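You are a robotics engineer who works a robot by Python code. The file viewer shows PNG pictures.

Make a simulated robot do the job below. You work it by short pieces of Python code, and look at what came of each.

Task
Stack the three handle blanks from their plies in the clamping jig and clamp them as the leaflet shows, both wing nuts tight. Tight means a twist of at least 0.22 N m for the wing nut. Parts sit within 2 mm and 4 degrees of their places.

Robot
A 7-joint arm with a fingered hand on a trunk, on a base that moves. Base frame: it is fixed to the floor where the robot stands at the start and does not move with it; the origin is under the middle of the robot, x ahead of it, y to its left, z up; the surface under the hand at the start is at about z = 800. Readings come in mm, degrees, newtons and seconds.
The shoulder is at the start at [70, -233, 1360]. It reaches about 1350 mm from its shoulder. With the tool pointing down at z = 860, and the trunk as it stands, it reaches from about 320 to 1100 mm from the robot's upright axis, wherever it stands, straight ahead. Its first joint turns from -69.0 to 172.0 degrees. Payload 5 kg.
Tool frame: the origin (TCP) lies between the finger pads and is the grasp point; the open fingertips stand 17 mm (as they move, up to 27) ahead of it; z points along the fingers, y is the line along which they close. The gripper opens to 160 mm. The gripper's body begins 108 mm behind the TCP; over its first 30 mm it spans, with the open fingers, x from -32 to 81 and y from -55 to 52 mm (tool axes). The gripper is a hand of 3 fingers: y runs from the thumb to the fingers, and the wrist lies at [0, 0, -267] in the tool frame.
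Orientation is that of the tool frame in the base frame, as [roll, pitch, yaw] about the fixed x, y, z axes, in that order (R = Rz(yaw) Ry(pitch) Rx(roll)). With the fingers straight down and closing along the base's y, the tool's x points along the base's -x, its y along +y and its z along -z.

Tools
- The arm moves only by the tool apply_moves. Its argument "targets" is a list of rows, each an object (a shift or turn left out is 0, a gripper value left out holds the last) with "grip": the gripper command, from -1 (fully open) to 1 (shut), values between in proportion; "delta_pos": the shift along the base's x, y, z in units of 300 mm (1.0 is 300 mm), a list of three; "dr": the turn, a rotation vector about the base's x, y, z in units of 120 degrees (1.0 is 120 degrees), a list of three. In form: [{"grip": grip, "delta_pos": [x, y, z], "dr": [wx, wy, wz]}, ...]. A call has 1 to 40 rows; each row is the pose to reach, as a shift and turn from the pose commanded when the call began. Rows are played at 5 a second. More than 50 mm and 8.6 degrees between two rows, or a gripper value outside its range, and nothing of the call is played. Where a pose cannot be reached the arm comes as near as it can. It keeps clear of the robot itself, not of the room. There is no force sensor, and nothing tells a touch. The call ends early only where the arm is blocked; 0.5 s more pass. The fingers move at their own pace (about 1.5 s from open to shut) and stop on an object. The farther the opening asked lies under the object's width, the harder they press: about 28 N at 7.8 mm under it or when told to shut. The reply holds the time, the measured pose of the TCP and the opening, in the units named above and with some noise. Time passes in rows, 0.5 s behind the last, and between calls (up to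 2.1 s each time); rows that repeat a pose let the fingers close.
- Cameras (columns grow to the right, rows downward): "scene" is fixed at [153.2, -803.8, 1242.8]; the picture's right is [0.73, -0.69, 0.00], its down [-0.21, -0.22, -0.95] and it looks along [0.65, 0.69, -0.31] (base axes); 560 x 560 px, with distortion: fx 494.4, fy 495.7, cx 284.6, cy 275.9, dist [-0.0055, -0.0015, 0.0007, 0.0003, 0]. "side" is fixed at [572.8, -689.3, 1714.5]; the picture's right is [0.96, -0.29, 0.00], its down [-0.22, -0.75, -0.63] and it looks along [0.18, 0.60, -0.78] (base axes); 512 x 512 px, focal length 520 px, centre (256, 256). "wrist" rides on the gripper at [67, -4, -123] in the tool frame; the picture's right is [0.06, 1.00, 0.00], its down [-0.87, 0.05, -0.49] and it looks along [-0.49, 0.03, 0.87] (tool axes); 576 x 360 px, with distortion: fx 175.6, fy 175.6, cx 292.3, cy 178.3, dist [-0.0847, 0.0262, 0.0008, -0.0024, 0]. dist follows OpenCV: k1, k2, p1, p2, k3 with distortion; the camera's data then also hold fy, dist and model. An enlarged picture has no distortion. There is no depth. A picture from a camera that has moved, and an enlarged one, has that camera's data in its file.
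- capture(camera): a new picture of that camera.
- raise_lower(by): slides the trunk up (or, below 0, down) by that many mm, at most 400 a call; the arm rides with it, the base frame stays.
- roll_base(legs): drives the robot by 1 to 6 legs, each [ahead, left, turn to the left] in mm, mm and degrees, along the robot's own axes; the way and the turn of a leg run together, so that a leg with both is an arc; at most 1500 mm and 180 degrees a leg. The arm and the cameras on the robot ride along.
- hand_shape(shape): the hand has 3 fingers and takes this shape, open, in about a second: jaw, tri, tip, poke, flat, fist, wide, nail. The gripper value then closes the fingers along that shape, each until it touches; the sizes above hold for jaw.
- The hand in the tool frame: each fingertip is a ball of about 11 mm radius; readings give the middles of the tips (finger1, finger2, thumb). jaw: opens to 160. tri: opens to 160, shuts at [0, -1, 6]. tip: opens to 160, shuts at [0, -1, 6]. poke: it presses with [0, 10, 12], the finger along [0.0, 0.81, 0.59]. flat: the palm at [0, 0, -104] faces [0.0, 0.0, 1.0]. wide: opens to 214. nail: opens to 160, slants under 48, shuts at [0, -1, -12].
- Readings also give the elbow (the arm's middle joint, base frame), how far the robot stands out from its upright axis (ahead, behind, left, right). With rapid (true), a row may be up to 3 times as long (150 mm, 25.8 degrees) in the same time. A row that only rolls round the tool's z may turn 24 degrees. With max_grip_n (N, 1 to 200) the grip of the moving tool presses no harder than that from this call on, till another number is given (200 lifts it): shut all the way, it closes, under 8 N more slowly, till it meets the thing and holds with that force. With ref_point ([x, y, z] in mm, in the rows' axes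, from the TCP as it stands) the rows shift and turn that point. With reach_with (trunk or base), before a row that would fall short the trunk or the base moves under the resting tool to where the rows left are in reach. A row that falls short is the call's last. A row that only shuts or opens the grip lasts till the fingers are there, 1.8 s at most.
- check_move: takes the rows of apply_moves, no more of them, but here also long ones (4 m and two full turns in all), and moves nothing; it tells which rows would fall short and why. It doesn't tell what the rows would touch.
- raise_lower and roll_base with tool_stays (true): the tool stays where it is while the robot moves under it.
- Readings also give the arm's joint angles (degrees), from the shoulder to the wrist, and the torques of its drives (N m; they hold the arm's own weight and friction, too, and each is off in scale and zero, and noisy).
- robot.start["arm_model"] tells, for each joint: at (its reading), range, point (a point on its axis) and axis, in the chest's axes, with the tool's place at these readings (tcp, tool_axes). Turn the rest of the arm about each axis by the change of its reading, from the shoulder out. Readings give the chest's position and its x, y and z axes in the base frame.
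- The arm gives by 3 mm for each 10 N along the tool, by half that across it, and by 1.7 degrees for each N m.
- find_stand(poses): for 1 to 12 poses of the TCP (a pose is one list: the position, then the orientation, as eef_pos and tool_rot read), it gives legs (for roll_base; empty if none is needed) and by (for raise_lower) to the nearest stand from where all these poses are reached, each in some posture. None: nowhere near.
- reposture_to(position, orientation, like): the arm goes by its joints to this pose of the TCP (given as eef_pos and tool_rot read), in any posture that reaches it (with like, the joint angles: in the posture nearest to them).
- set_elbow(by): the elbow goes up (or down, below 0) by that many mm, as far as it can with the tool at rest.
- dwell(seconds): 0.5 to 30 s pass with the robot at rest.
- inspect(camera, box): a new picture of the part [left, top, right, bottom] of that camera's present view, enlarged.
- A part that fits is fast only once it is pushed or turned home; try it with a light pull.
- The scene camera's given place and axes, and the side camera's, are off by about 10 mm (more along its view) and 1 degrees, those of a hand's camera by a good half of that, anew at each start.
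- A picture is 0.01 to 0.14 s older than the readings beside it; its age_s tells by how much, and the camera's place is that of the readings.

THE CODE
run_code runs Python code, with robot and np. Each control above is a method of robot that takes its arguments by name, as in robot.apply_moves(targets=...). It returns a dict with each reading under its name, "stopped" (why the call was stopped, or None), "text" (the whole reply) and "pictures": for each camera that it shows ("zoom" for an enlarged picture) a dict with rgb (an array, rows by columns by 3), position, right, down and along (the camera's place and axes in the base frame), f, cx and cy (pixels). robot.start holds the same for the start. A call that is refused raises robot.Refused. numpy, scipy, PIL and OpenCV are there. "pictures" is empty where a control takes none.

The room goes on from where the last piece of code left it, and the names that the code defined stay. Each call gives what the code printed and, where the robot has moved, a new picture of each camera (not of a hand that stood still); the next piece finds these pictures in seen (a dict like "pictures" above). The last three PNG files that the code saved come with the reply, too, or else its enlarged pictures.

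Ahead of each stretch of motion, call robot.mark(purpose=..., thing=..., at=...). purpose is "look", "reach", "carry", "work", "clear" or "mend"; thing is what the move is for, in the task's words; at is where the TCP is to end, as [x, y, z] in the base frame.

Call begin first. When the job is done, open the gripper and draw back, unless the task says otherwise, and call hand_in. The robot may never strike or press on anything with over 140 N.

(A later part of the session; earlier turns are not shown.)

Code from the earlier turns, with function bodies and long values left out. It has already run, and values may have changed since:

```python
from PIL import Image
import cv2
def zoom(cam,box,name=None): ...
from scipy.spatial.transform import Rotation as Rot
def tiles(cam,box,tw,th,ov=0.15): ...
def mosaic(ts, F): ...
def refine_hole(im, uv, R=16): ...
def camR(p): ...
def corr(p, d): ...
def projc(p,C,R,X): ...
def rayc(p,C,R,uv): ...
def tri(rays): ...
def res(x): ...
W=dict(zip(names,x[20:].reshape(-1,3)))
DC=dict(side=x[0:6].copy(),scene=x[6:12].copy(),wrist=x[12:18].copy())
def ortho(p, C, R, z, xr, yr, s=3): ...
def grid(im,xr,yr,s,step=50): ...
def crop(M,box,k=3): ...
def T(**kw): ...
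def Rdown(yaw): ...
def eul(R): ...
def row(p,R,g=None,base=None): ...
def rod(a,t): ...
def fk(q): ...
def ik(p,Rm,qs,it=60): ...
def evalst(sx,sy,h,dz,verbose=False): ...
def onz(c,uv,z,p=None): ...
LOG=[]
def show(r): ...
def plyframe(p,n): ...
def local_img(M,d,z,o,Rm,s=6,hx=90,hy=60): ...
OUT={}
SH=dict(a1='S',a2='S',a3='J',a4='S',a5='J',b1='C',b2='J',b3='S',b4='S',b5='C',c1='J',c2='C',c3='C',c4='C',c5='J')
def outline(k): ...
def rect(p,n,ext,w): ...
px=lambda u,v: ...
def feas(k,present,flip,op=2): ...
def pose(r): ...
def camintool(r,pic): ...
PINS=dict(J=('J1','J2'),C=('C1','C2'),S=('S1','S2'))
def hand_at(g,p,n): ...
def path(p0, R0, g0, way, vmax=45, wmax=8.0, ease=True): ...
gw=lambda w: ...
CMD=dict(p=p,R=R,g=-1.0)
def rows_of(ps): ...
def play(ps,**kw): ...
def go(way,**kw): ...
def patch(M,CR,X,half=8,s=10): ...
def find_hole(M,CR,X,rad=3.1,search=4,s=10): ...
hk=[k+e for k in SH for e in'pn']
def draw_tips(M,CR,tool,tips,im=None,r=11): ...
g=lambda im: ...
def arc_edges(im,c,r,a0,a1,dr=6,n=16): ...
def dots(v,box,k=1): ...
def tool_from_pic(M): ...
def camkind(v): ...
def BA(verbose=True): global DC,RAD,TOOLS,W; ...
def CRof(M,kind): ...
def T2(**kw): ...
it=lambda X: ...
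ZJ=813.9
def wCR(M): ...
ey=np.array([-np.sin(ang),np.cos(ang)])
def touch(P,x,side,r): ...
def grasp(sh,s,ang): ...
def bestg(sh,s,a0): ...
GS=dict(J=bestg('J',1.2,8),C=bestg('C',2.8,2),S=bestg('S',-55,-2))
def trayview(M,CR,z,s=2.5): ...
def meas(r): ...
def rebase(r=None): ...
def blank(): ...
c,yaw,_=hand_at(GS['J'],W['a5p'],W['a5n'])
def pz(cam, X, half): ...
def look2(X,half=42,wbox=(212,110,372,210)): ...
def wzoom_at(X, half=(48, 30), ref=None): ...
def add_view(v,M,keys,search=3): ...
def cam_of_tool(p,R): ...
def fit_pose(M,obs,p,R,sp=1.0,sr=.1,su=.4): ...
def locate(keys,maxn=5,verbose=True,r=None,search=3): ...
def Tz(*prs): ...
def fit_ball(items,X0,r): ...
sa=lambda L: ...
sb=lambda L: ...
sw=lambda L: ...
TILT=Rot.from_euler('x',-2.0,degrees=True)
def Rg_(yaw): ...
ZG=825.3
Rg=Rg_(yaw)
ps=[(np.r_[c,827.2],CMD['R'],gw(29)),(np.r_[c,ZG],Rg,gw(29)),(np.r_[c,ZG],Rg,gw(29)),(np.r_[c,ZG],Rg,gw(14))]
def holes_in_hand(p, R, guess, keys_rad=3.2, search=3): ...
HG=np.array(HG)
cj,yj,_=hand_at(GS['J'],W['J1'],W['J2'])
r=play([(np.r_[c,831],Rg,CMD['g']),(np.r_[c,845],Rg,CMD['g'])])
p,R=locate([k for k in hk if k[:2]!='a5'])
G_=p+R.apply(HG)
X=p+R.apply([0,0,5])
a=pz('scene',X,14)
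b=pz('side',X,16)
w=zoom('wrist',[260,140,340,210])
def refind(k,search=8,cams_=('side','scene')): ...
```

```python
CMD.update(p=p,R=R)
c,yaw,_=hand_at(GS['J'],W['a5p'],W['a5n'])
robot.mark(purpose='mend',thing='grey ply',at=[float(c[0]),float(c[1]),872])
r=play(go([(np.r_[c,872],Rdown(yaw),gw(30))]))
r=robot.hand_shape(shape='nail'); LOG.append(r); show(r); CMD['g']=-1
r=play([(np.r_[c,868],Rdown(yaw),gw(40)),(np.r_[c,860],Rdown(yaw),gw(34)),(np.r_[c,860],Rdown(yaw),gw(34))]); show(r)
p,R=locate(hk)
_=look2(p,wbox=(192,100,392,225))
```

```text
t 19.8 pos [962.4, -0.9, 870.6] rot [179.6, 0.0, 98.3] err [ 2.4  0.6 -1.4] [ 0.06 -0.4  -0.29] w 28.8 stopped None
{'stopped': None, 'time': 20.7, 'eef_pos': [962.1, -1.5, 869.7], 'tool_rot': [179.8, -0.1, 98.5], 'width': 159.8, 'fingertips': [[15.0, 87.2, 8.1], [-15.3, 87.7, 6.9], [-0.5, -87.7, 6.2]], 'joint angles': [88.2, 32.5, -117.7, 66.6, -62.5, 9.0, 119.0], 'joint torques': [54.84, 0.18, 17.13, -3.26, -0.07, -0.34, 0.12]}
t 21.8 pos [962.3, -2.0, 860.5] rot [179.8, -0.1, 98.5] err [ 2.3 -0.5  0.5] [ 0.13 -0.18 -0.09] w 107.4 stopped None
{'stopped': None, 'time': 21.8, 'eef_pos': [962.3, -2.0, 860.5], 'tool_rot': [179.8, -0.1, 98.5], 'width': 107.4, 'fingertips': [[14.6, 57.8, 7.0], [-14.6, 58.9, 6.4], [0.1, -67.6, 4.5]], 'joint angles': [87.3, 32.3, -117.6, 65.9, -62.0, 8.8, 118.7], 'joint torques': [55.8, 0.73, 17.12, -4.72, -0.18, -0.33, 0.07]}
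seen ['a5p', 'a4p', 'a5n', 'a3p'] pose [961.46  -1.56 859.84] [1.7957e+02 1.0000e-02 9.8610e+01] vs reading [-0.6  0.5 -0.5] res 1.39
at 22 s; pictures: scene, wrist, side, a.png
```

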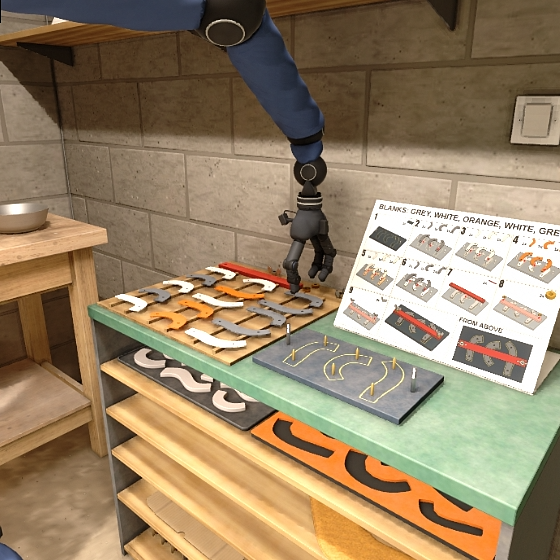

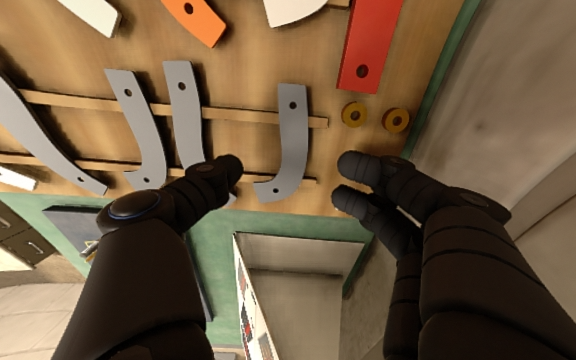

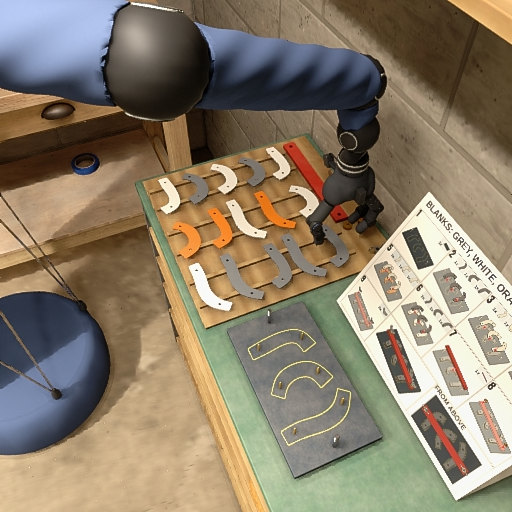

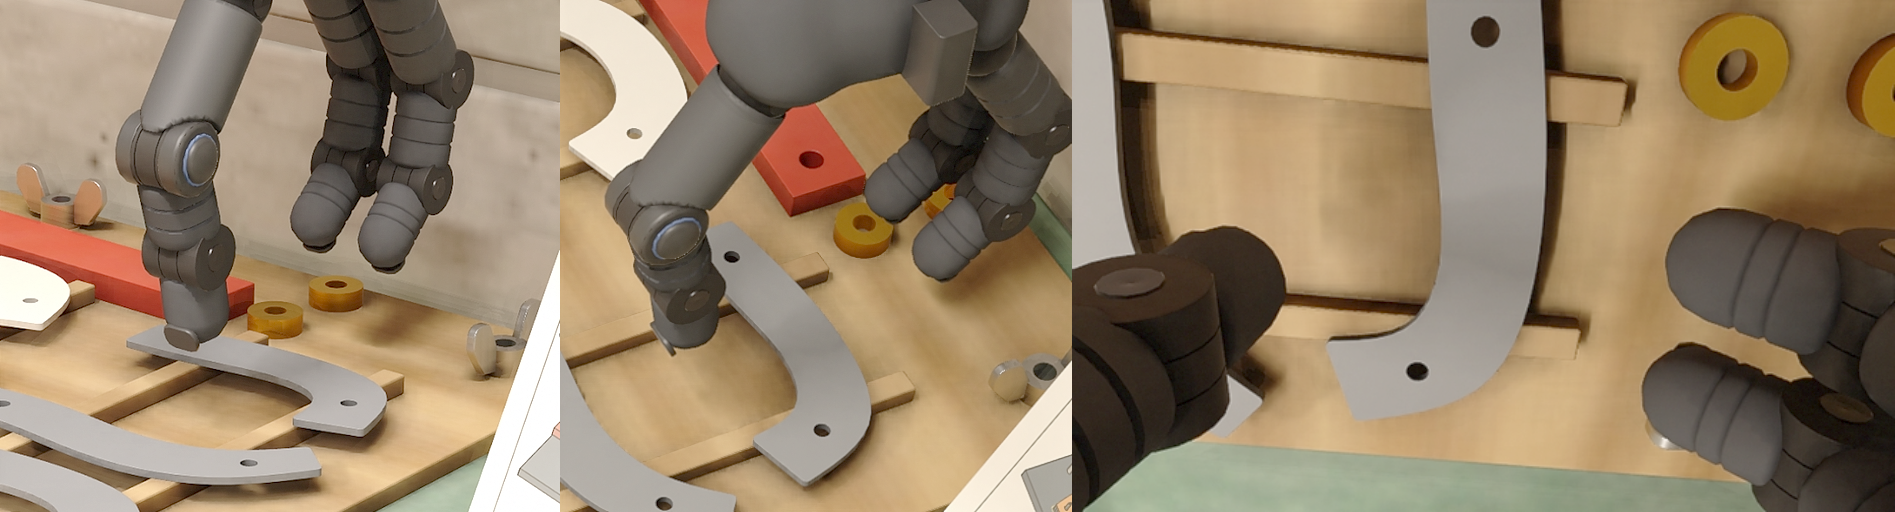

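```python
def tips_now():
    r=robot.check_move(targets=[{'delta_pos':[0,0,0]}]); print(r['text'].split('\n')[-1]); return r
r=robot.dwell(seconds=0.5); LOG.append(r); show(r)
p,R=locate([k for k in hk if k[:2]!='a5'])
X=p+R.apply([0,0,-5])
a=pz('scene',X,22);b=pz('side',X,24);w=zoom('wrist',[230,120,370,220])
Image.fromarray(g(np.hstack([a['rgb'][24:536],b['rgb'],cv2.resize(w['rgb'],(820,512))]))).save('a.png')
```

```text
{'stopped': None, 'time': 23.5, 'eef_pos': [962.8, -2.3, 860.5], 'tool_rot': [179.8, -0.1, 98.5], 'width': 35.7, 'fingertips': [[14.4, 27.5, -12.1], [-15.3, 28.6, -12.7], [-0.6, -29.8, -13.0]], 'joint angles': [87.3, 32.2, -117.6, 65.8, -62.0, 8.9, 118.7], 'joint torques': [56.17, 2.13, 17.82, -4.05, -0.32, -0.25, 0.22]}
seen ['a4p', 'a3p', 'a3n'] pose [961.95  -1.71 859.7 ] [ 1.7977e+02 -5.0000e-02  9.8530e+01] vs reading [-0.4  0.2 -0.6] res 0.3
at 24 s; pictures: scene, wrist, side, a.png
```

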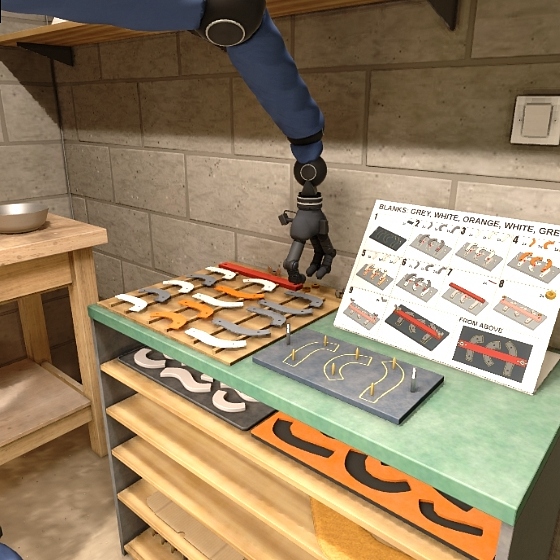

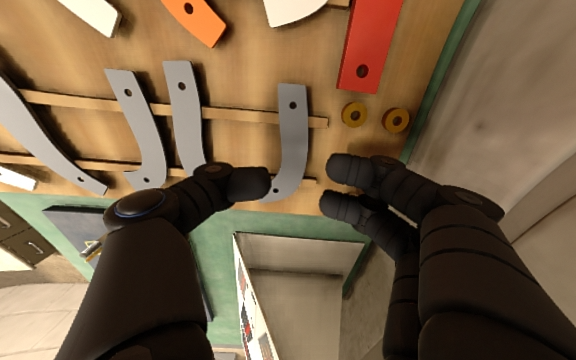

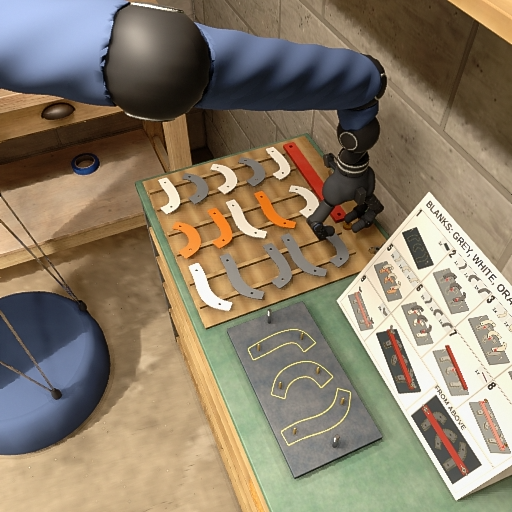

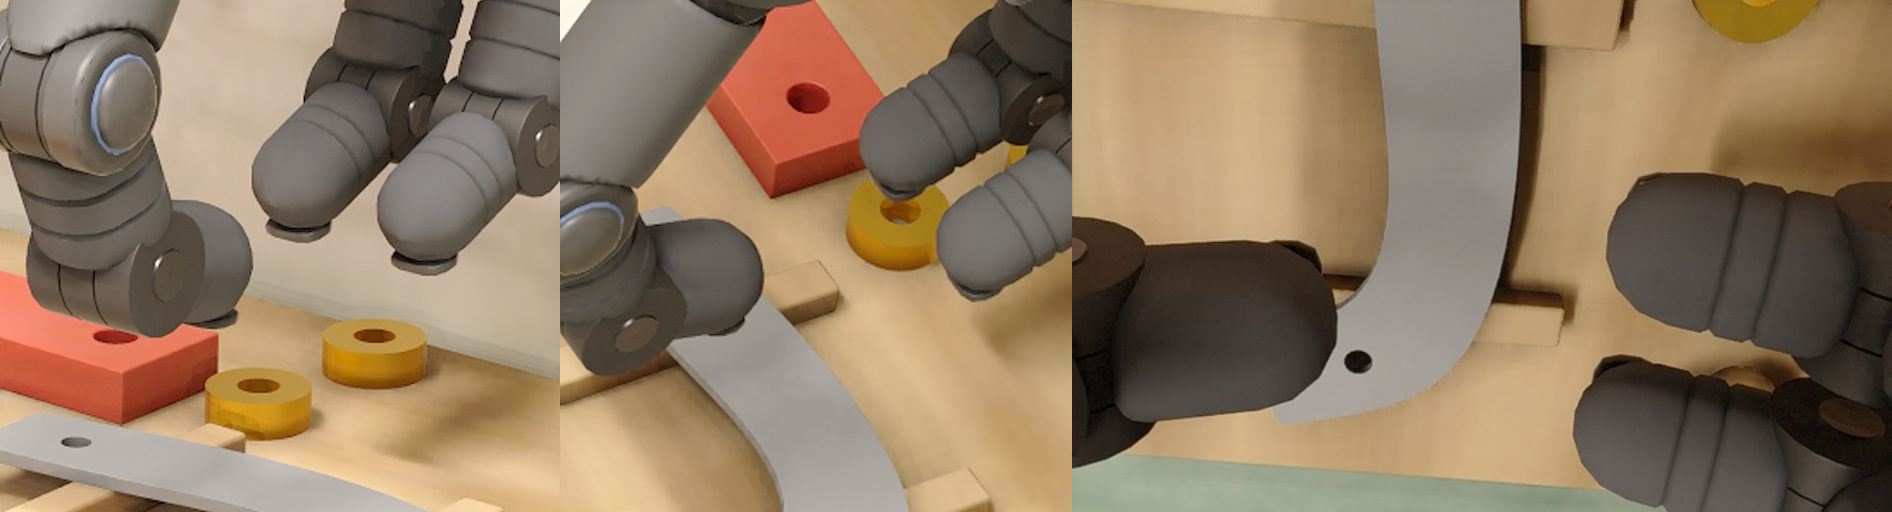

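```python
it=lambda X:R.inv().apply(X-p).round(1)
def T3(A,B): return it(Tz((a,'scene',(A[0],A[1]+24)),(b,'side',(B[0]-560,B[1]))))
print('thumb cap',T3((167,277),(638,333)),'thumb mid',T3((125,103),(587,247)))
print('thumb nail',T3((236,318),(742,323)))
print('f1 cap',T3((419,110),(1047,108)))
print('f1 nail',T3((283,238),(896,196)),'f2 nail',T3((408,270),(974,297)))
cw=cam_of_tool(p,R)
def drawpts(M,CR,P,im):
    for q in projc(M,*CR,p+R.apply(P)): cv2.circle(im,(int(q[0]*8),int(q[1]*8)),12,(255,0,0),-1,cv2.LINE_AA,3)
    return im
tn=[[15,28.3,-12.3],[-15,28.3,-12.3],[0,-29.5,-13]]
ims=[draw_tips(M,CR,(p,R),tn,g(M['rgb'])) for M,CR in((a,corr(a,DC['scene'])),(b,corr(b,DC['side'])),(w,cw))]
Image.fromarray(np.hstack([ims[0][24:536],ims[1],cv2.resize(ims[2],(820,512))])).save('a.png')
```

```text
thumb cap [-11.5 -52.1 -19. ] thumb mid [-15.9 -70.5 -58.3]
thumb nail [ -5.8 -22.4  -1.4]
f1 cap [  3.7  52.6 -22.2]
f1 nail [14.7 24.8  0.5] f2 nail [-16.1  24.5   0.5]
at 24 s; pictures: a.png
```

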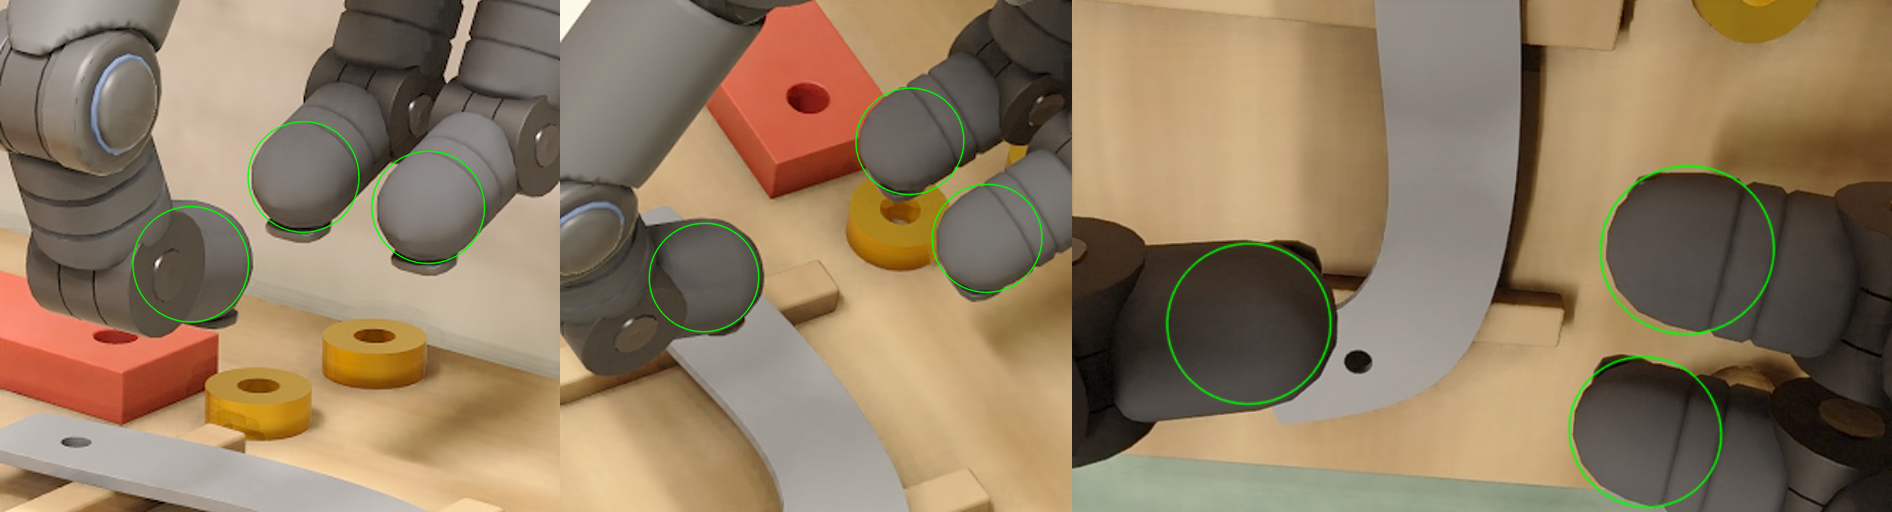

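```python
def ngrasp(sh,s,a0):
    best=None
    for ang in np.arange(a0-10,a0+10,.1):
        Rm=Rot.from_euler('z',ang,degrees=True).as_matrix()[:2,:2]; P=OUT[sh]@Rm
        f1=touch(P,s-15,1,8);f2=touch(P,s+15,1,8);t=touch(P,s,-1,8)
        if None in(f1,f2,t): continue
        yf=(f1[0]+f2[0])/2-8; yt=t[0]+8
        d=dict(tips=np.array([[s-15,yf],[s+15,yf],[s,yt]])@Rm.T,c=Rm@[s,(yf+yt)/2-1.3],df=f1[0]-f2[0],nrm=(f1[1],f2[1],t[1]),w=yf-yt,ang=ang,s=s,u=Rm[:,1])
        if best is None or abs(d['df'])<abs(best['df']): best=d
    return best
NG=dict(J=ngrasp('J',-30,14),C=ngrasp('C',2.8,2),S=ngrasp('S',-27,-11))
for k,x in NG.items(): print(k,{a_:np.round(b_,1).tolist() for a_,b_ in x.items()})
for sh in 'JCS':
    cc,yy,tp_=hand_at(NG[sh],W[PINS[sh][0]],W[PINS[sh][1]]); Rr=Rdown(yy)
    print(sh,cc.round(1),round(yy,1),{k:Rr.inv().apply(W[k]-np.r_[cc,0])[:2].round(1).tolist() for k in('sL','sR')+PINS[sh]})
for k in SH:
    cc,yy,tp_=hand_at(NG[SH[k]],W[k+'p'],W[k+'n']); print(k,round(yy,1),(tp_@ey).round(1))
RV=[320-u/2.5 for u in(248,409,629,789,1008,1168)]; print('rail centres',np.round(RV,1))
```

```text
J {'tips': [[-49.9, 10.4], [-21.1, 18.8], [-28.7, -8.9]], 'c': [-31.7, 1.6], 'df': -0.0, 'nrm': [2.7, -0.6, 2.3], 'w': 24.5, 'ang': 16.3, 's': -30, 'u': [-0.3, 1.0]}
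C {'tips': [[-13.3, 29.9], [16.7, 31.0], [2.6, 6.4]], 'c': [2.2, 17.1], 'df': -0.0, 'nrm': [9.9, -10.2, 7.7], 'w': 24.1, 'ang': 2.1, 's': 2.8, 'u': [-0.0, 1.0]}
S {'tips': [[-40.5, 11.2], [-11.2, 4.8], [-31.1, -15.9]], 'c': [-28.8, -5.2], 'df': -0.0, 'nrm': [4.4, -2.7, 0.9], 'w': 24.5, 'ang': -12.3, 's': -27, 'u': [0.2, 1.0]}
J [ 724.9 -207. ] 195.9 {'sL': [-39.8, 44.2], 'sR': [2.8, -223.1], 'J1': [12.3, 1.9], 'J2': [-72.3, -22.8]}
C [ 766.4 -273.4] 188.1 {'sL': [-1.7, 120.8], 'sR': [4.0, -149.8], 'C1': [41.3, -15.6], 'C2': [-35.7, -18.4]}
S [ 748.7 -381.3] 182.7 {'sL': [-13.0, 227.3], 'sR': [-32.8, -42.6], 'S1': [23.5, 0.3], 'S2': [-77.5, 22.3]}
a1 92.8 [ -70.9 -100.9  -84.2]
a2 92.7 [ -72.1 -102.1  -85.4]
a3 105.9 [-66.6 -96.2 -85.3]
a4 92.8 [ -72.1 -102.1  -85.4]
a5 106.6 [-65.9 -95.4 -84.8]
b1 97.8 [50.6 20.6 35.2]
b2 105.8 [87.3 57.7 68.7]
b3 92.8 [80.1 50.2 66.9]
b4 92.7 [80.3 50.3 67. ]
b5 97.9 [53.5 23.5 38. ]
c1 105.9 [237.3 207.6 218.6]
c2 97.8 [203.3 173.3 187.8]
c3 97.9 [207.2 177.3 191.8]
c4 97.8 [203.  173.  187.5]
c5 105.8 [238.8 209.2 220.1]
rail centres [ 220.8  156.4   68.4    4.4  -83.2 -147.2]
at 24 s; pictures: none, as the robot has not moved
```

```python
CMD.update(p=p,R=R)
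ZN=815.0
c,yaw,_=hand_at(NG['J'],W['a5p'],W['a5n']); Rg=Rg_(yaw)
robot.mark(purpose='reach',thing='grey ply',at=[float(c[0]),float(c[1]),ZN])
ps=go([(np.r_[c,828],Rg,gw(25)),(np.r_[c,ZN],Rg,gw(25))],vmax=16,wmax=4)
r=play(ps); show(r)
LM=[k for k in hk if k[:2]!='a5']
p,R=locate(LM)
def close_look(X):
    a=pz('scene',X,22);b=pz('side',X,24);w=zoom('wrist',[230,120,370,220])
    Image.fromarray(g(np.hstack([a['rgb'][24:536],b['rgb'],cv2.resize(w['rgb'],(820,512))]))).save('a.png'); return a,b,w
a,b,w=close_look(p+[0,0,5])
```

```text
t 25.0 pos [949.8, 30.4, 815.9] rot [178.3, 0.0, 106.7] err [-1.3  0.5  0.9] [-0.09  0.29  0.11] w 26.6 stopped None
{'stopped': None, 'time': 25.0, 'eef_pos': [949.8, 30.4, 815.9], 'tool_rot': [178.3, 0.0, 106.7], 'width': 26.6, 'fingertips': [[15.1, 23.4, -11.6], [-14.9, 23.2, -12.3], [0.1, -25.4, -14.2]], 'joint angles': [85.4, 31.0, -119.3, 67.8, -57.3, 6.8, 114.2], 'joint torques': [54.15, 2.78, 18.01, -1.51, -0.04, -0.32, 0.03]}
seen ['b5n', 'a4p', 'a3p', 'a4n'] pose [949.99  30.84 815.23] [ 1.7833e+02 -1.0000e-01  1.0670e+02] vs reading [ 0.2  0.2 -0.4] res 0.7
at 25 s; pictures: scene, wrist, side, a.png
```

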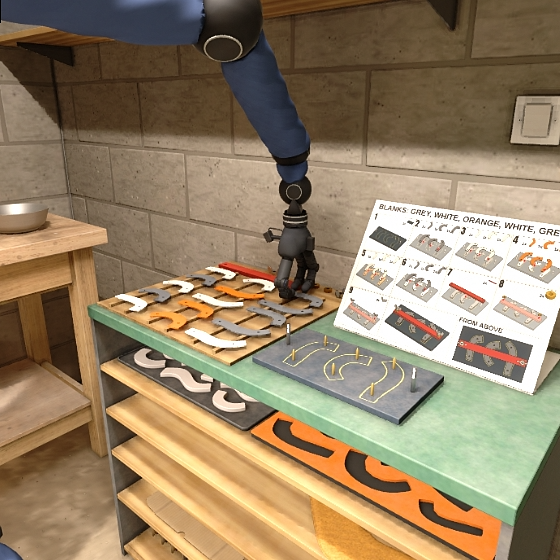

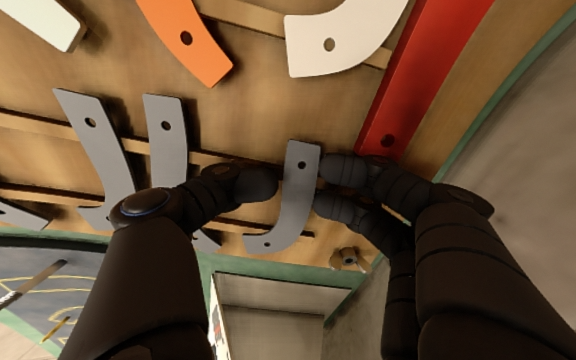

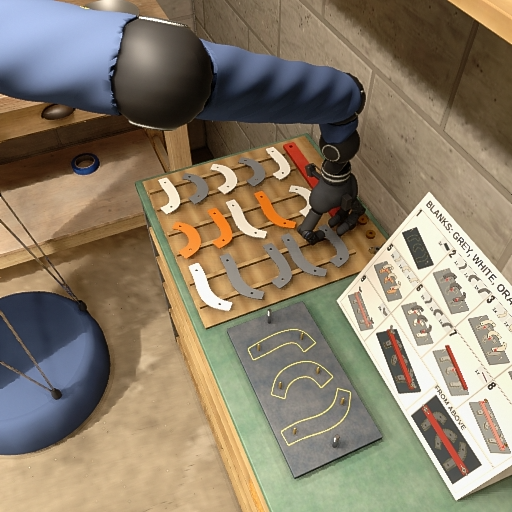

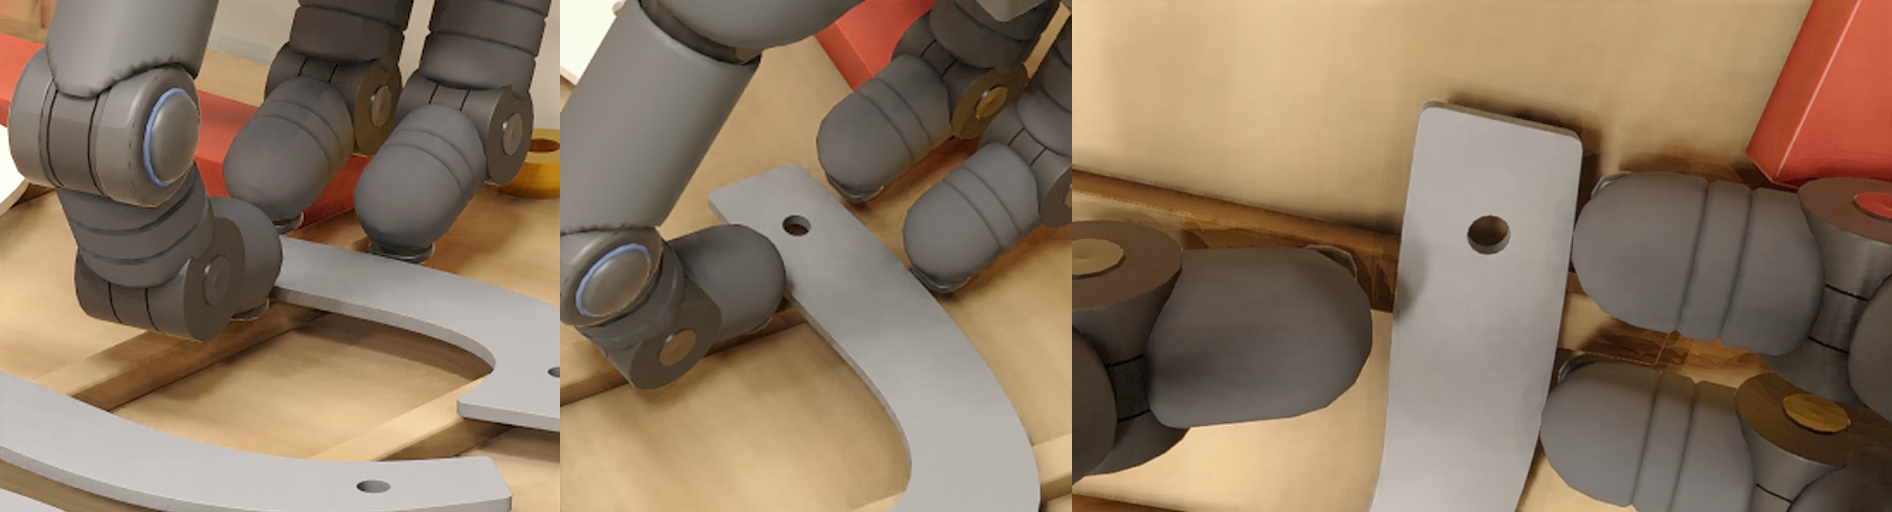

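```python
r=play([(CMD['p'],CMD['R'],1.0)],max_grip_n=5); show(r)
p,R=locate(LM)
a,b,w=close_look(p+[0,0,5])
```

```text
t 26.0 pos [949.5, 30.7, 815.7] rot [178.3, 0.0, 106.7] err [-1.6  0.8  0.7] [-0.09  0.29  0.11] w 16.1 stopped None
{'stopped': None, 'time': 26.0, 'eef_pos': [949.5, 30.7, 815.7], 'tool_rot': [178.3, 0.0, 106.7], 'width': 16.1, 'fingertips': [[15.3, 17.7, -11.6], [-14.6, 17.6, -10.9], [0.4, -22.1, -13.4]], 'joint angles': [85.4, 31.0, -119.3, 67.9, -57.3, 6.7, 114.3], 'joint torques': [56.02, 1.52, 17.52, -2.91, -0.27, -0.47, 0.22]}
seen ['b5n', 'a4p', 'a3p'] pose [949.65  31.19 815.12] [ 1.7831e+02 -8.0000e-02  1.0669e+02] vs reading [ 0.2  0.3 -0.3] res 0.54
at 26 s; pictures: scene, wrist, side, a.png
```

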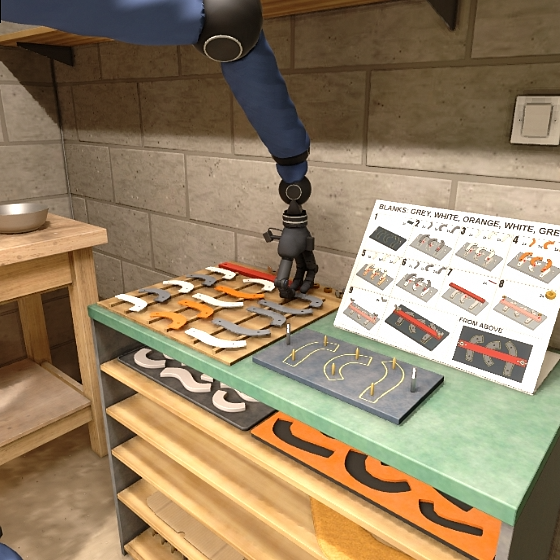

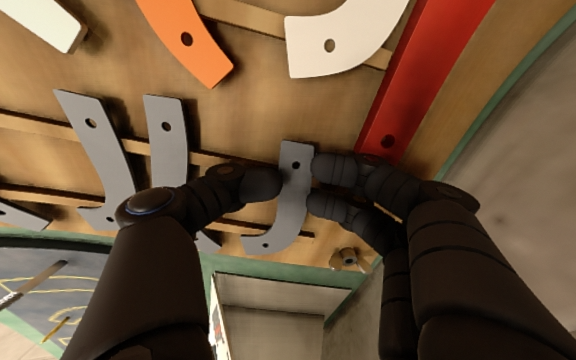

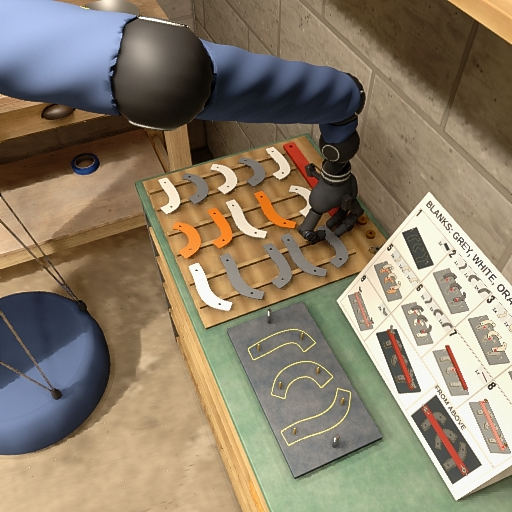

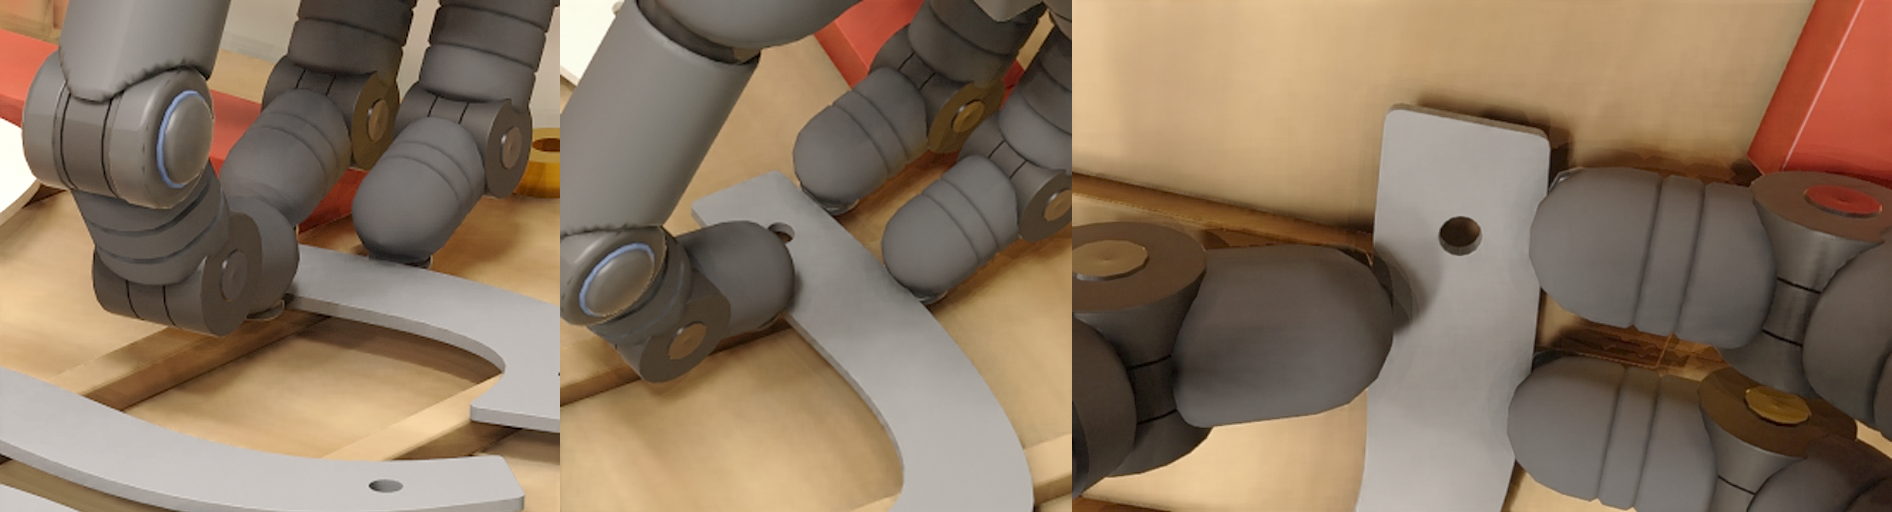

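```python
HG=[]
for rays in holes_in_hand(p,R,[W['a5p'],W['a5n']],search=4):
    print({k:v[2]['X'].round(2).tolist() for k,v in rays.items()}); HG.append(R.inv().apply(rays['wrist'][2]['X']-p))
HG=np.array(HG); print(HG.round(2))
cj,yj,_=hand_at(NG['J'],W['J1'],W['J2'])
robot.mark(purpose='carry',thing='grey ply',at=[float(cj[0]),float(cj[1]),815])
r=play([(CMD['p']+[0,0,8*i],CMD['R'],1.0) for i in(1,2,3)]); show(r)
p,R=locate(LM)
G_=p+R.apply(HG); print(G_.round(2))
for rays in holes_in_hand(p,R,G_,search=5):
    print({k:v[2]['X'].round(2).tolist() for k,v in rays.items()})
    if len(rays)>1: print(R.inv().apply(tri([v[:2] for v in rays.values()])-p).round(2))
_=look2(p)
```

```text
{'wrist': [945.38, 41.2, 818.76], 'side': [945.34, 41.26, 818.76]}
{'wrist': [948.4, -47.05, 818.75], 'side': [948.36, -46.87, 818.75], 'scene': [948.54, -46.72, 818.75]}
[[ 10.83  -1.11  -3.66]
 [-74.58 -23.55  -4.43]]
t 27.0 pos [953.0, 30.0, 839.9] rot [178.2, 0.0, 106.7] err [1.9 0.1 0.9] [-0.06  0.19  0.11] w 16.2 stopped None
{'stopped': None, 'time': 27.0, 'eef_pos': [953.0, 30.0, 839.9], 'tool_rot': [178.2, 0.0, 106.7], 'width': 16.2, 'fingertips': [[14.8, 17.7, -11.3], [-14.6, 17.6, -10.9], [0.4, -22.1, -13.4]], 'joint angles': [86.8, 31.6, -119.1, 69.0, -58.3, 7.0, 114.6], 'joint torques': [55.04, -0.16, 16.97, -2.8, -0.42, -0.38, 0.08]}
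seen ['b5n', 'b4n', 'a4p', 'a3p'] pose [951.51  30.33 839.34] [ 1.7819e+02 -8.0000e-02  1.0671e+02] vs reading [-0.5 -0.3 -0.2] res 0.61
[[947.22  40.35 842.98]
 [950.27 -47.91 842.92]]
{'wrist': [947.53, 40.35, 842.98]}
{'wrist': [950.49, -47.98, 842.92], 'side': [950.4, -47.72, 842.92], 'scene': [950.36, -47.77, 842.92]}
[-74.5  -23.4   -4.49]
at 27 s; pictures: scene, wrist, side, a.png
```

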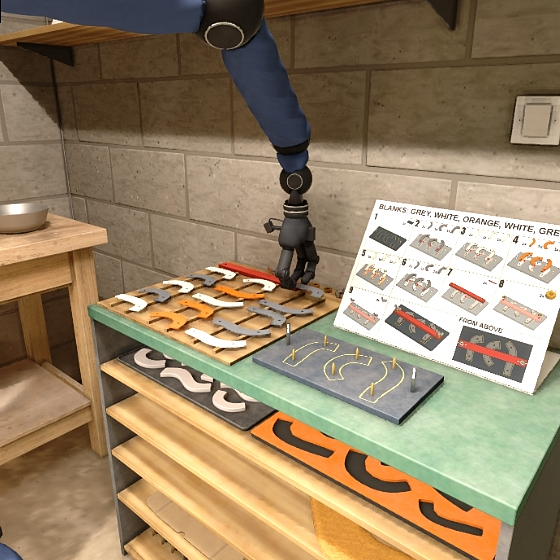

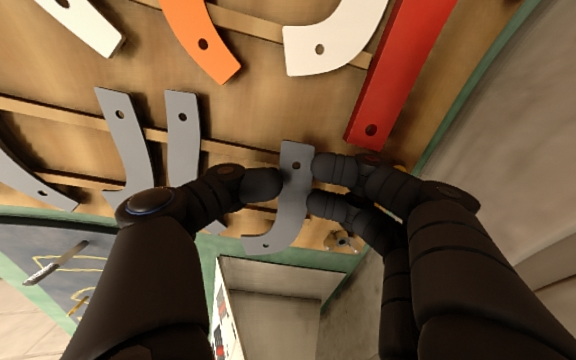

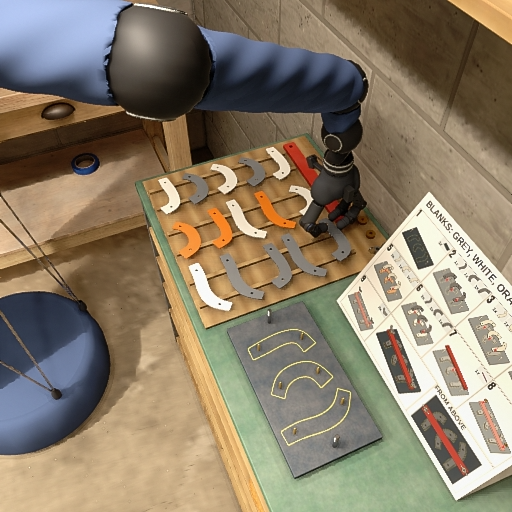

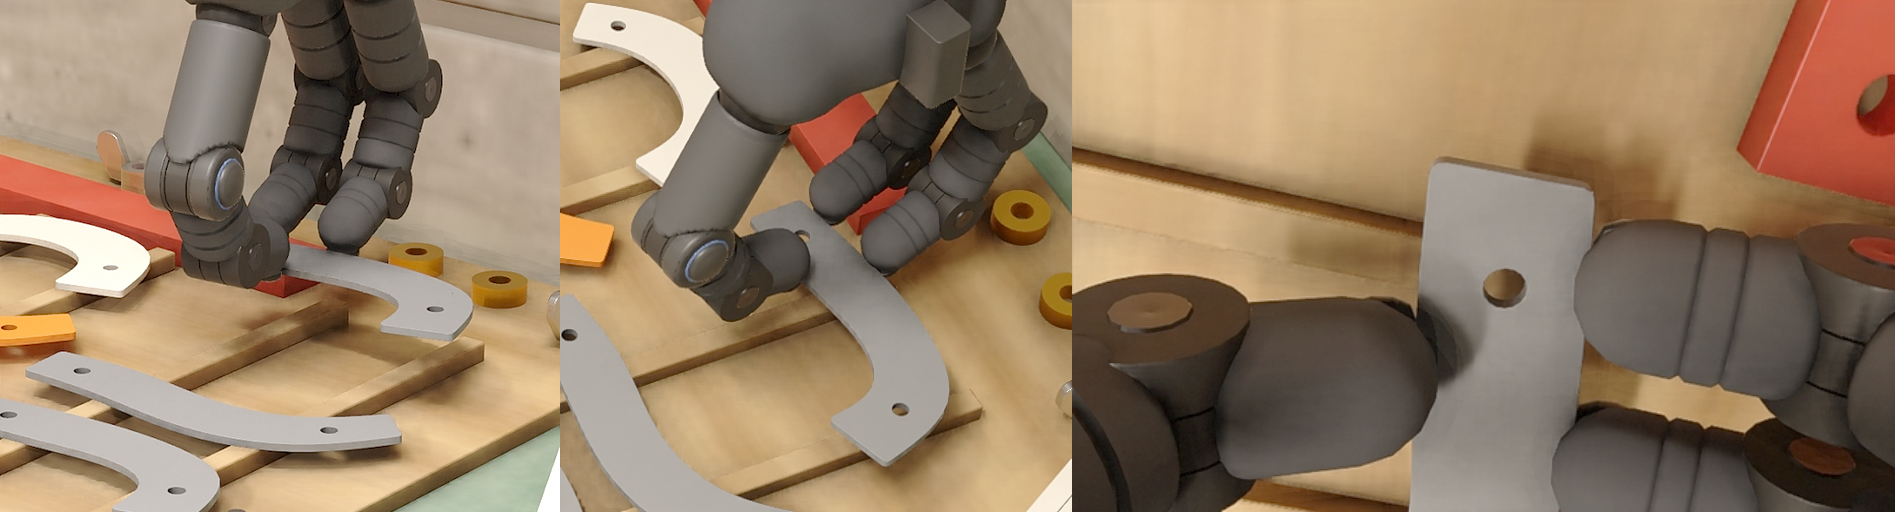

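```python
def place_pose(HG,pins,ztop,R0):
    # tool pose that puts the held holes over the pins, the ply level, top face at ztop
    h=R0.apply(HG); d=h[1]-h[0]; t=pins[1]-pins[0]
    R=Rot.from_euler('z',np.arctan2(t[1],t[0])-np.arctan2(d[1],d[0]))*R0
    h=R.apply(HG).mean(0); m=(pins[0]+pins[1])/2
    return np.array([m[0],m[1],ztop])-h,R
HG=np.array([R.inv().apply(x-p) for x in([947.53,40.35,842.98],[950.45,-47.85,842.92])]); Rhold=R
CMD.update(p=p,R=R)
ZPIN=836.1
ph,Rh=place_pose(HG,[W['J1'],W['J2']],ZPIN+3+5,Rhold); print(ph,eul(Rh))
def slerp(A,B,t): return Rot.from_rotvec((B*A.inv()).as_rotvec()*t)*A
way=[(p+[-8,-8,32],slerp(R,Rh,.03),1.0),(np.r_[(p[:2]+ph[:2])/2,892],slerp(R,Rh,.5),1.0),(np.r_[ph[:2]+[2,3],876],Rh,1.0),(np.r_[ph[:2],856],Rh,1.0),(ph,Rh,1.0)]
ps=go(way,vmax=32,wmax=7.5); print(len(ps))
r=play(ps); show(r)
p,R=locate(LM)
G_=p+R.apply(HG); print(G_.round(2),W['J1'],W['J2'])
for rays in holes_in_hand(p,R,G_,search=4):
    print({k:v[2]['X'].round(2).tolist() for k,v in rays.items()})
_=look2(p+[35,0,0],wbox=(200,125,400,270))
```

```text
[ 722.67179325 -204.96424386  840.49088806] [ 1.78189490e+02 -7.80550099e-02 -1.65550050e+02]
15
t 30.5 pos [721.4, -207.1, 839.6] rot [178.1, 0.0, -165.8] err [-1.3 -2.1 -0.9] [ 0.11 -0.05 -0.25] w 16.2 stopped None
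{'stopped': None, 'time': 30.5, 'eef_pos': [721.4, -207.1, 839.6], 'tool_rot': [178.1, 0.0, -165.8], 'width': 16.2, 'fingertips': [[14.8, 17.7, -11.3], [-14.6, 17.6, -10.9], [0.4, -22.1, -13.4]], 'joint angles': [89.9, 62.9, -122.6, 94.0, -56.7, -0.7, 17.0], 'joint torques': [36.02, 0.94, 18.0, -0.79, -0.18, -0.3, 0.08]}
seen ['a1n', 'a3n', 'a1p', 'a2p', 'a4n'] pose [ 720.81 -206.74  838.94] [ 177.92    0.   -165.78] vs reading [-0.1 -0.4 -0.1] res 0.39
[[ 710.63 -210.3   842.56]
 [ 798.88 -211.21  842.51]] [ 712.58769673 -208.5464465   836.09943487] [ 800.66983349 -209.10484628  836.12293283]
{'wrist': [710.64, -210.14, 842.56], 'side': [710.35, -210.17, 842.56], 'scene': [710.56, -210.08, 842.56]}
{'wrist': [798.68, -211.23, 842.51], 'side': [798.46, -211.37, 842.51]}
at 30 s; pictures: scene, wrist, side, a.png
```

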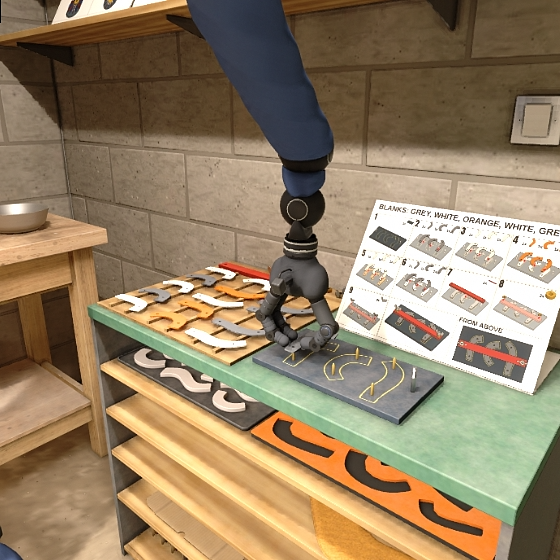

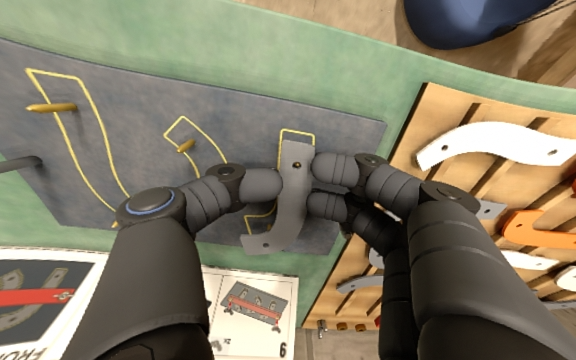

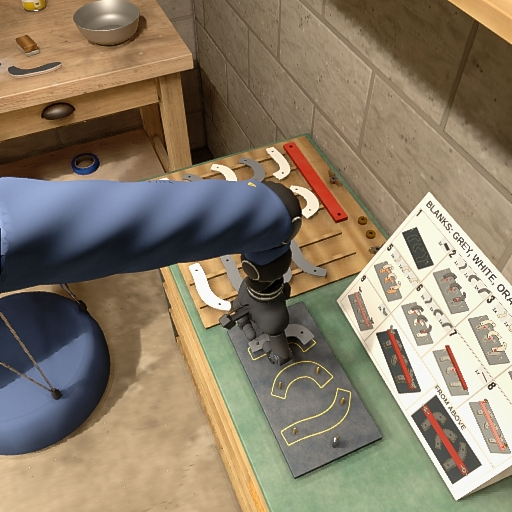

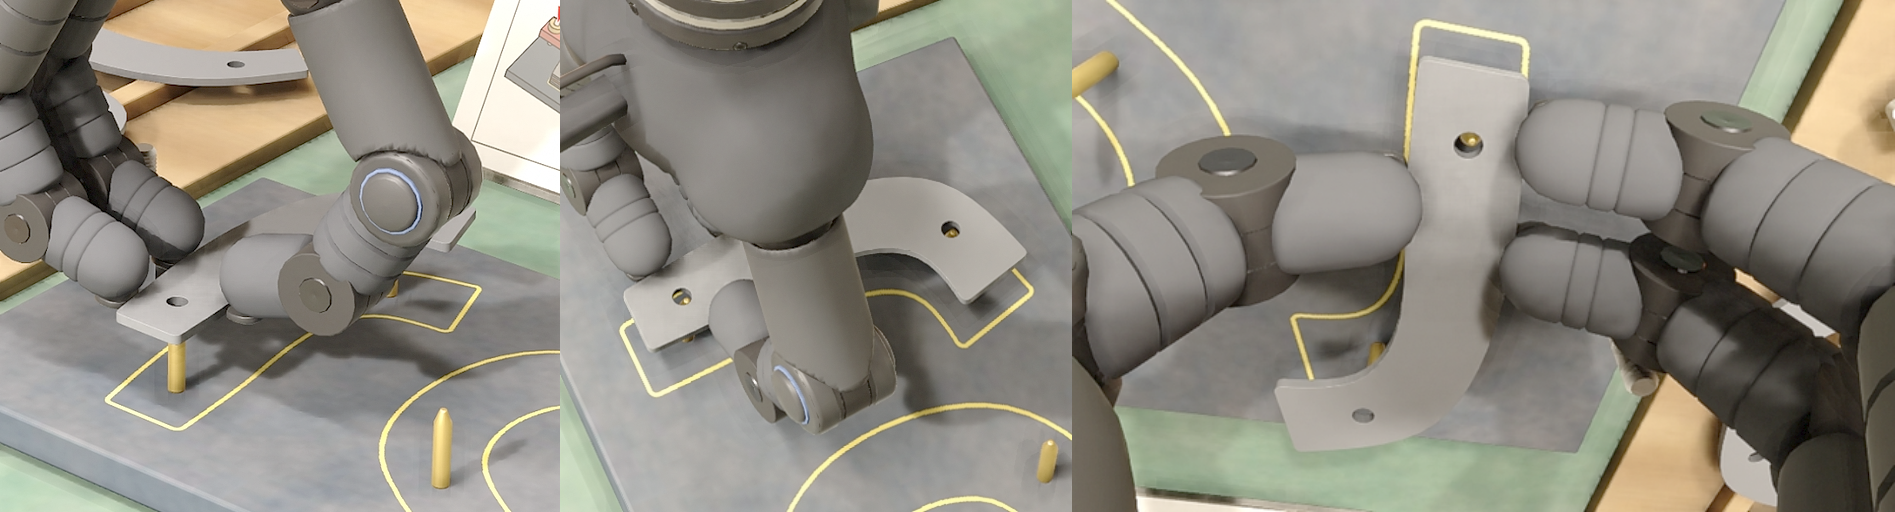

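```python
def held_holes(p,R,HG,rad=3.2,search=4,verbose=True):
    G_=p+R.apply(HG); out=[]; allr=holes_in_hand(p,R,G_,keys_rad=rad,search=search)
    for X,rays in zip(G_,allr):
        if verbose: print('  ',{k:(v[2]['X']-X)[:2].round(1).tolist() for k,v in rays.items()},end='')
        if len(rays)>1: Y=tri([v[:2] for v in rays.values()])
        elif rays: Y=list(rays.values())[0][2]['X']
        else: Y=X
        out.append(Y)
    out=np.array(out)
    if verbose: print(' dz',(out-G_)[:,2].round(1))
    return out,[len(r_) for r_ in allr]
H,_=held_holes(p,R,HG); HG=R.inv().apply(H-p)
CMD.update(p=p,R=R)
ph,Rh=place_pose(HG,[W['J1'],W['J2']],ZPIN+3+1.8,R); print(ph-p,np.degrees((Rh*R.inv()).as_rotvec()))
r=play([(ph,Rh,1.0)])
p,R=locate(LM); H,_=held_holes(p,R,HG); print((H-[W['J1'],W['J2']]).round(2)); blank()
```

```text
{'wrist': [0.0, 0.2], 'side': [-0.3, 0.1], 'scene': [-0.1, 0.2]}   {'wrist': [-0.2, -0.0], 'side': [-0.4, -0.2]} dz [0.1 0.1]
[ 2.1475628   1.72129804 -1.74421779] [5.96355047e-16 4.96962539e-17 3.71471155e-01]
t 31.1 pos [722.9, -205.1, 838.4] rot [177.9, 0.0, -165.3] err [-0.1 -0.1  1.2] [0.02 0.01 0.11] w 16.2 stopped None
seen ['a1n', 'a3n', 'a1p', 'a2p', 'a4n'] pose [ 722.93 -204.65  838.44] [ 1.7786e+02  2.0000e-02 -1.6528e+02] vs reading [-0.6 -0.1 -0.2] res 0.31
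   {'wrist': [0.1, 0.0], 'side': [-0.1, -0.0], 'scene': [0.0, 0.0]}   {'wrist': [0.1, 0.1], 'side': [0.0, -0.1]} dz [ 0. -0.]
[[ 0.01  0.32  6.12]
 [-0.    0.54  5.96]]
at 31 s; pictures: scene, wrist, side, z.png
```

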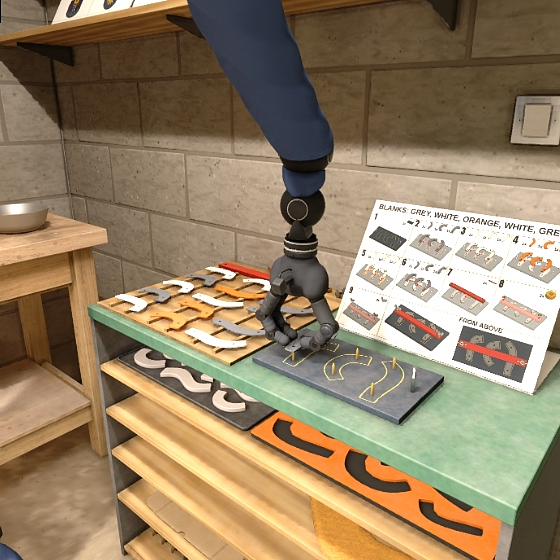

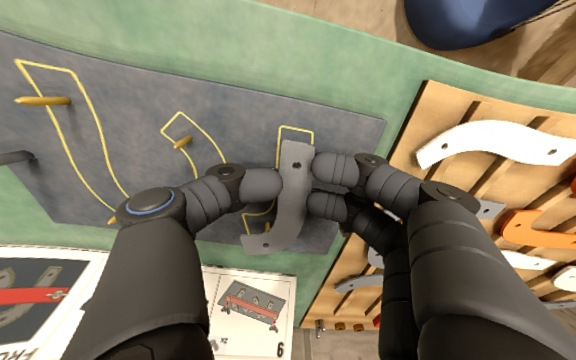

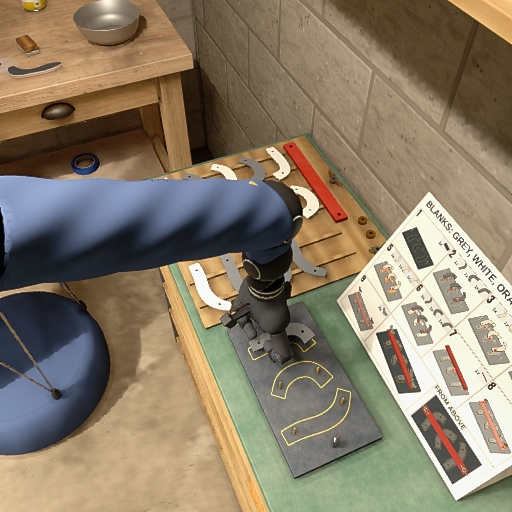

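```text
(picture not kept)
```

```python
zt=ZJ+3+1.0
pd,Rd=place_pose(HG,[W['J1'],W['J2']],zt,R)
pd[:2]=CMD['p'][:2]+[0,-.3]; Rd=CMD['R']
z0=CMD['p'][2]
ps=[(np.r_[pd[:2],z],Rd,1.0) for z in(z0-4,z0-9,z0-16,pd[2]+2,pd[2])]
r=play(ps); show(r)
p,R=locate(LM); print(p+R.apply(HG))
_=look2(p+[35,0,0],wbox=(200,125,400,270))
```

```text
t 32.3 pos [723.6, -205.2, 815.8] rot [177.9, 0.0, -165.4] err [0.6 0.1 1.6] [0.02 0.01 0.01] w 14.9 stopped None
{'stopped': None, 'time': 32.3, 'eef_pos': [723.6, -205.2, 815.8], 'tool_rot': [177.9, 0.0, -165.4], 'width': 14.9, 'fingertips': [[14.6, 17.5, -10.6], [-14.6, 17.6, -10.9], [0.1, -21.9, -11.5]], 'joint angles': [87.6, 61.6, -122.4, 92.2, -54.9, -0.8, 16.2], 'joint torques': [36.82, 1.95, 18.86, 0.28, 0.23, -0.29, 0.06]}
seen ['a1n', 'a2p', 'a4n', 'b2n'] pose [ 723.29 -204.32  815.83] [ 1.7787e+02 -1.0000e-02 -1.6530e+02] vs reading [-0.8 -0.1  0.5] res 0.32
[[ 712.94485061 -207.8716638   819.56806112]
 [ 800.97587503 -208.26899348  819.46476756]]
at 32 s; pictures: scene, wrist, side, a.png
```

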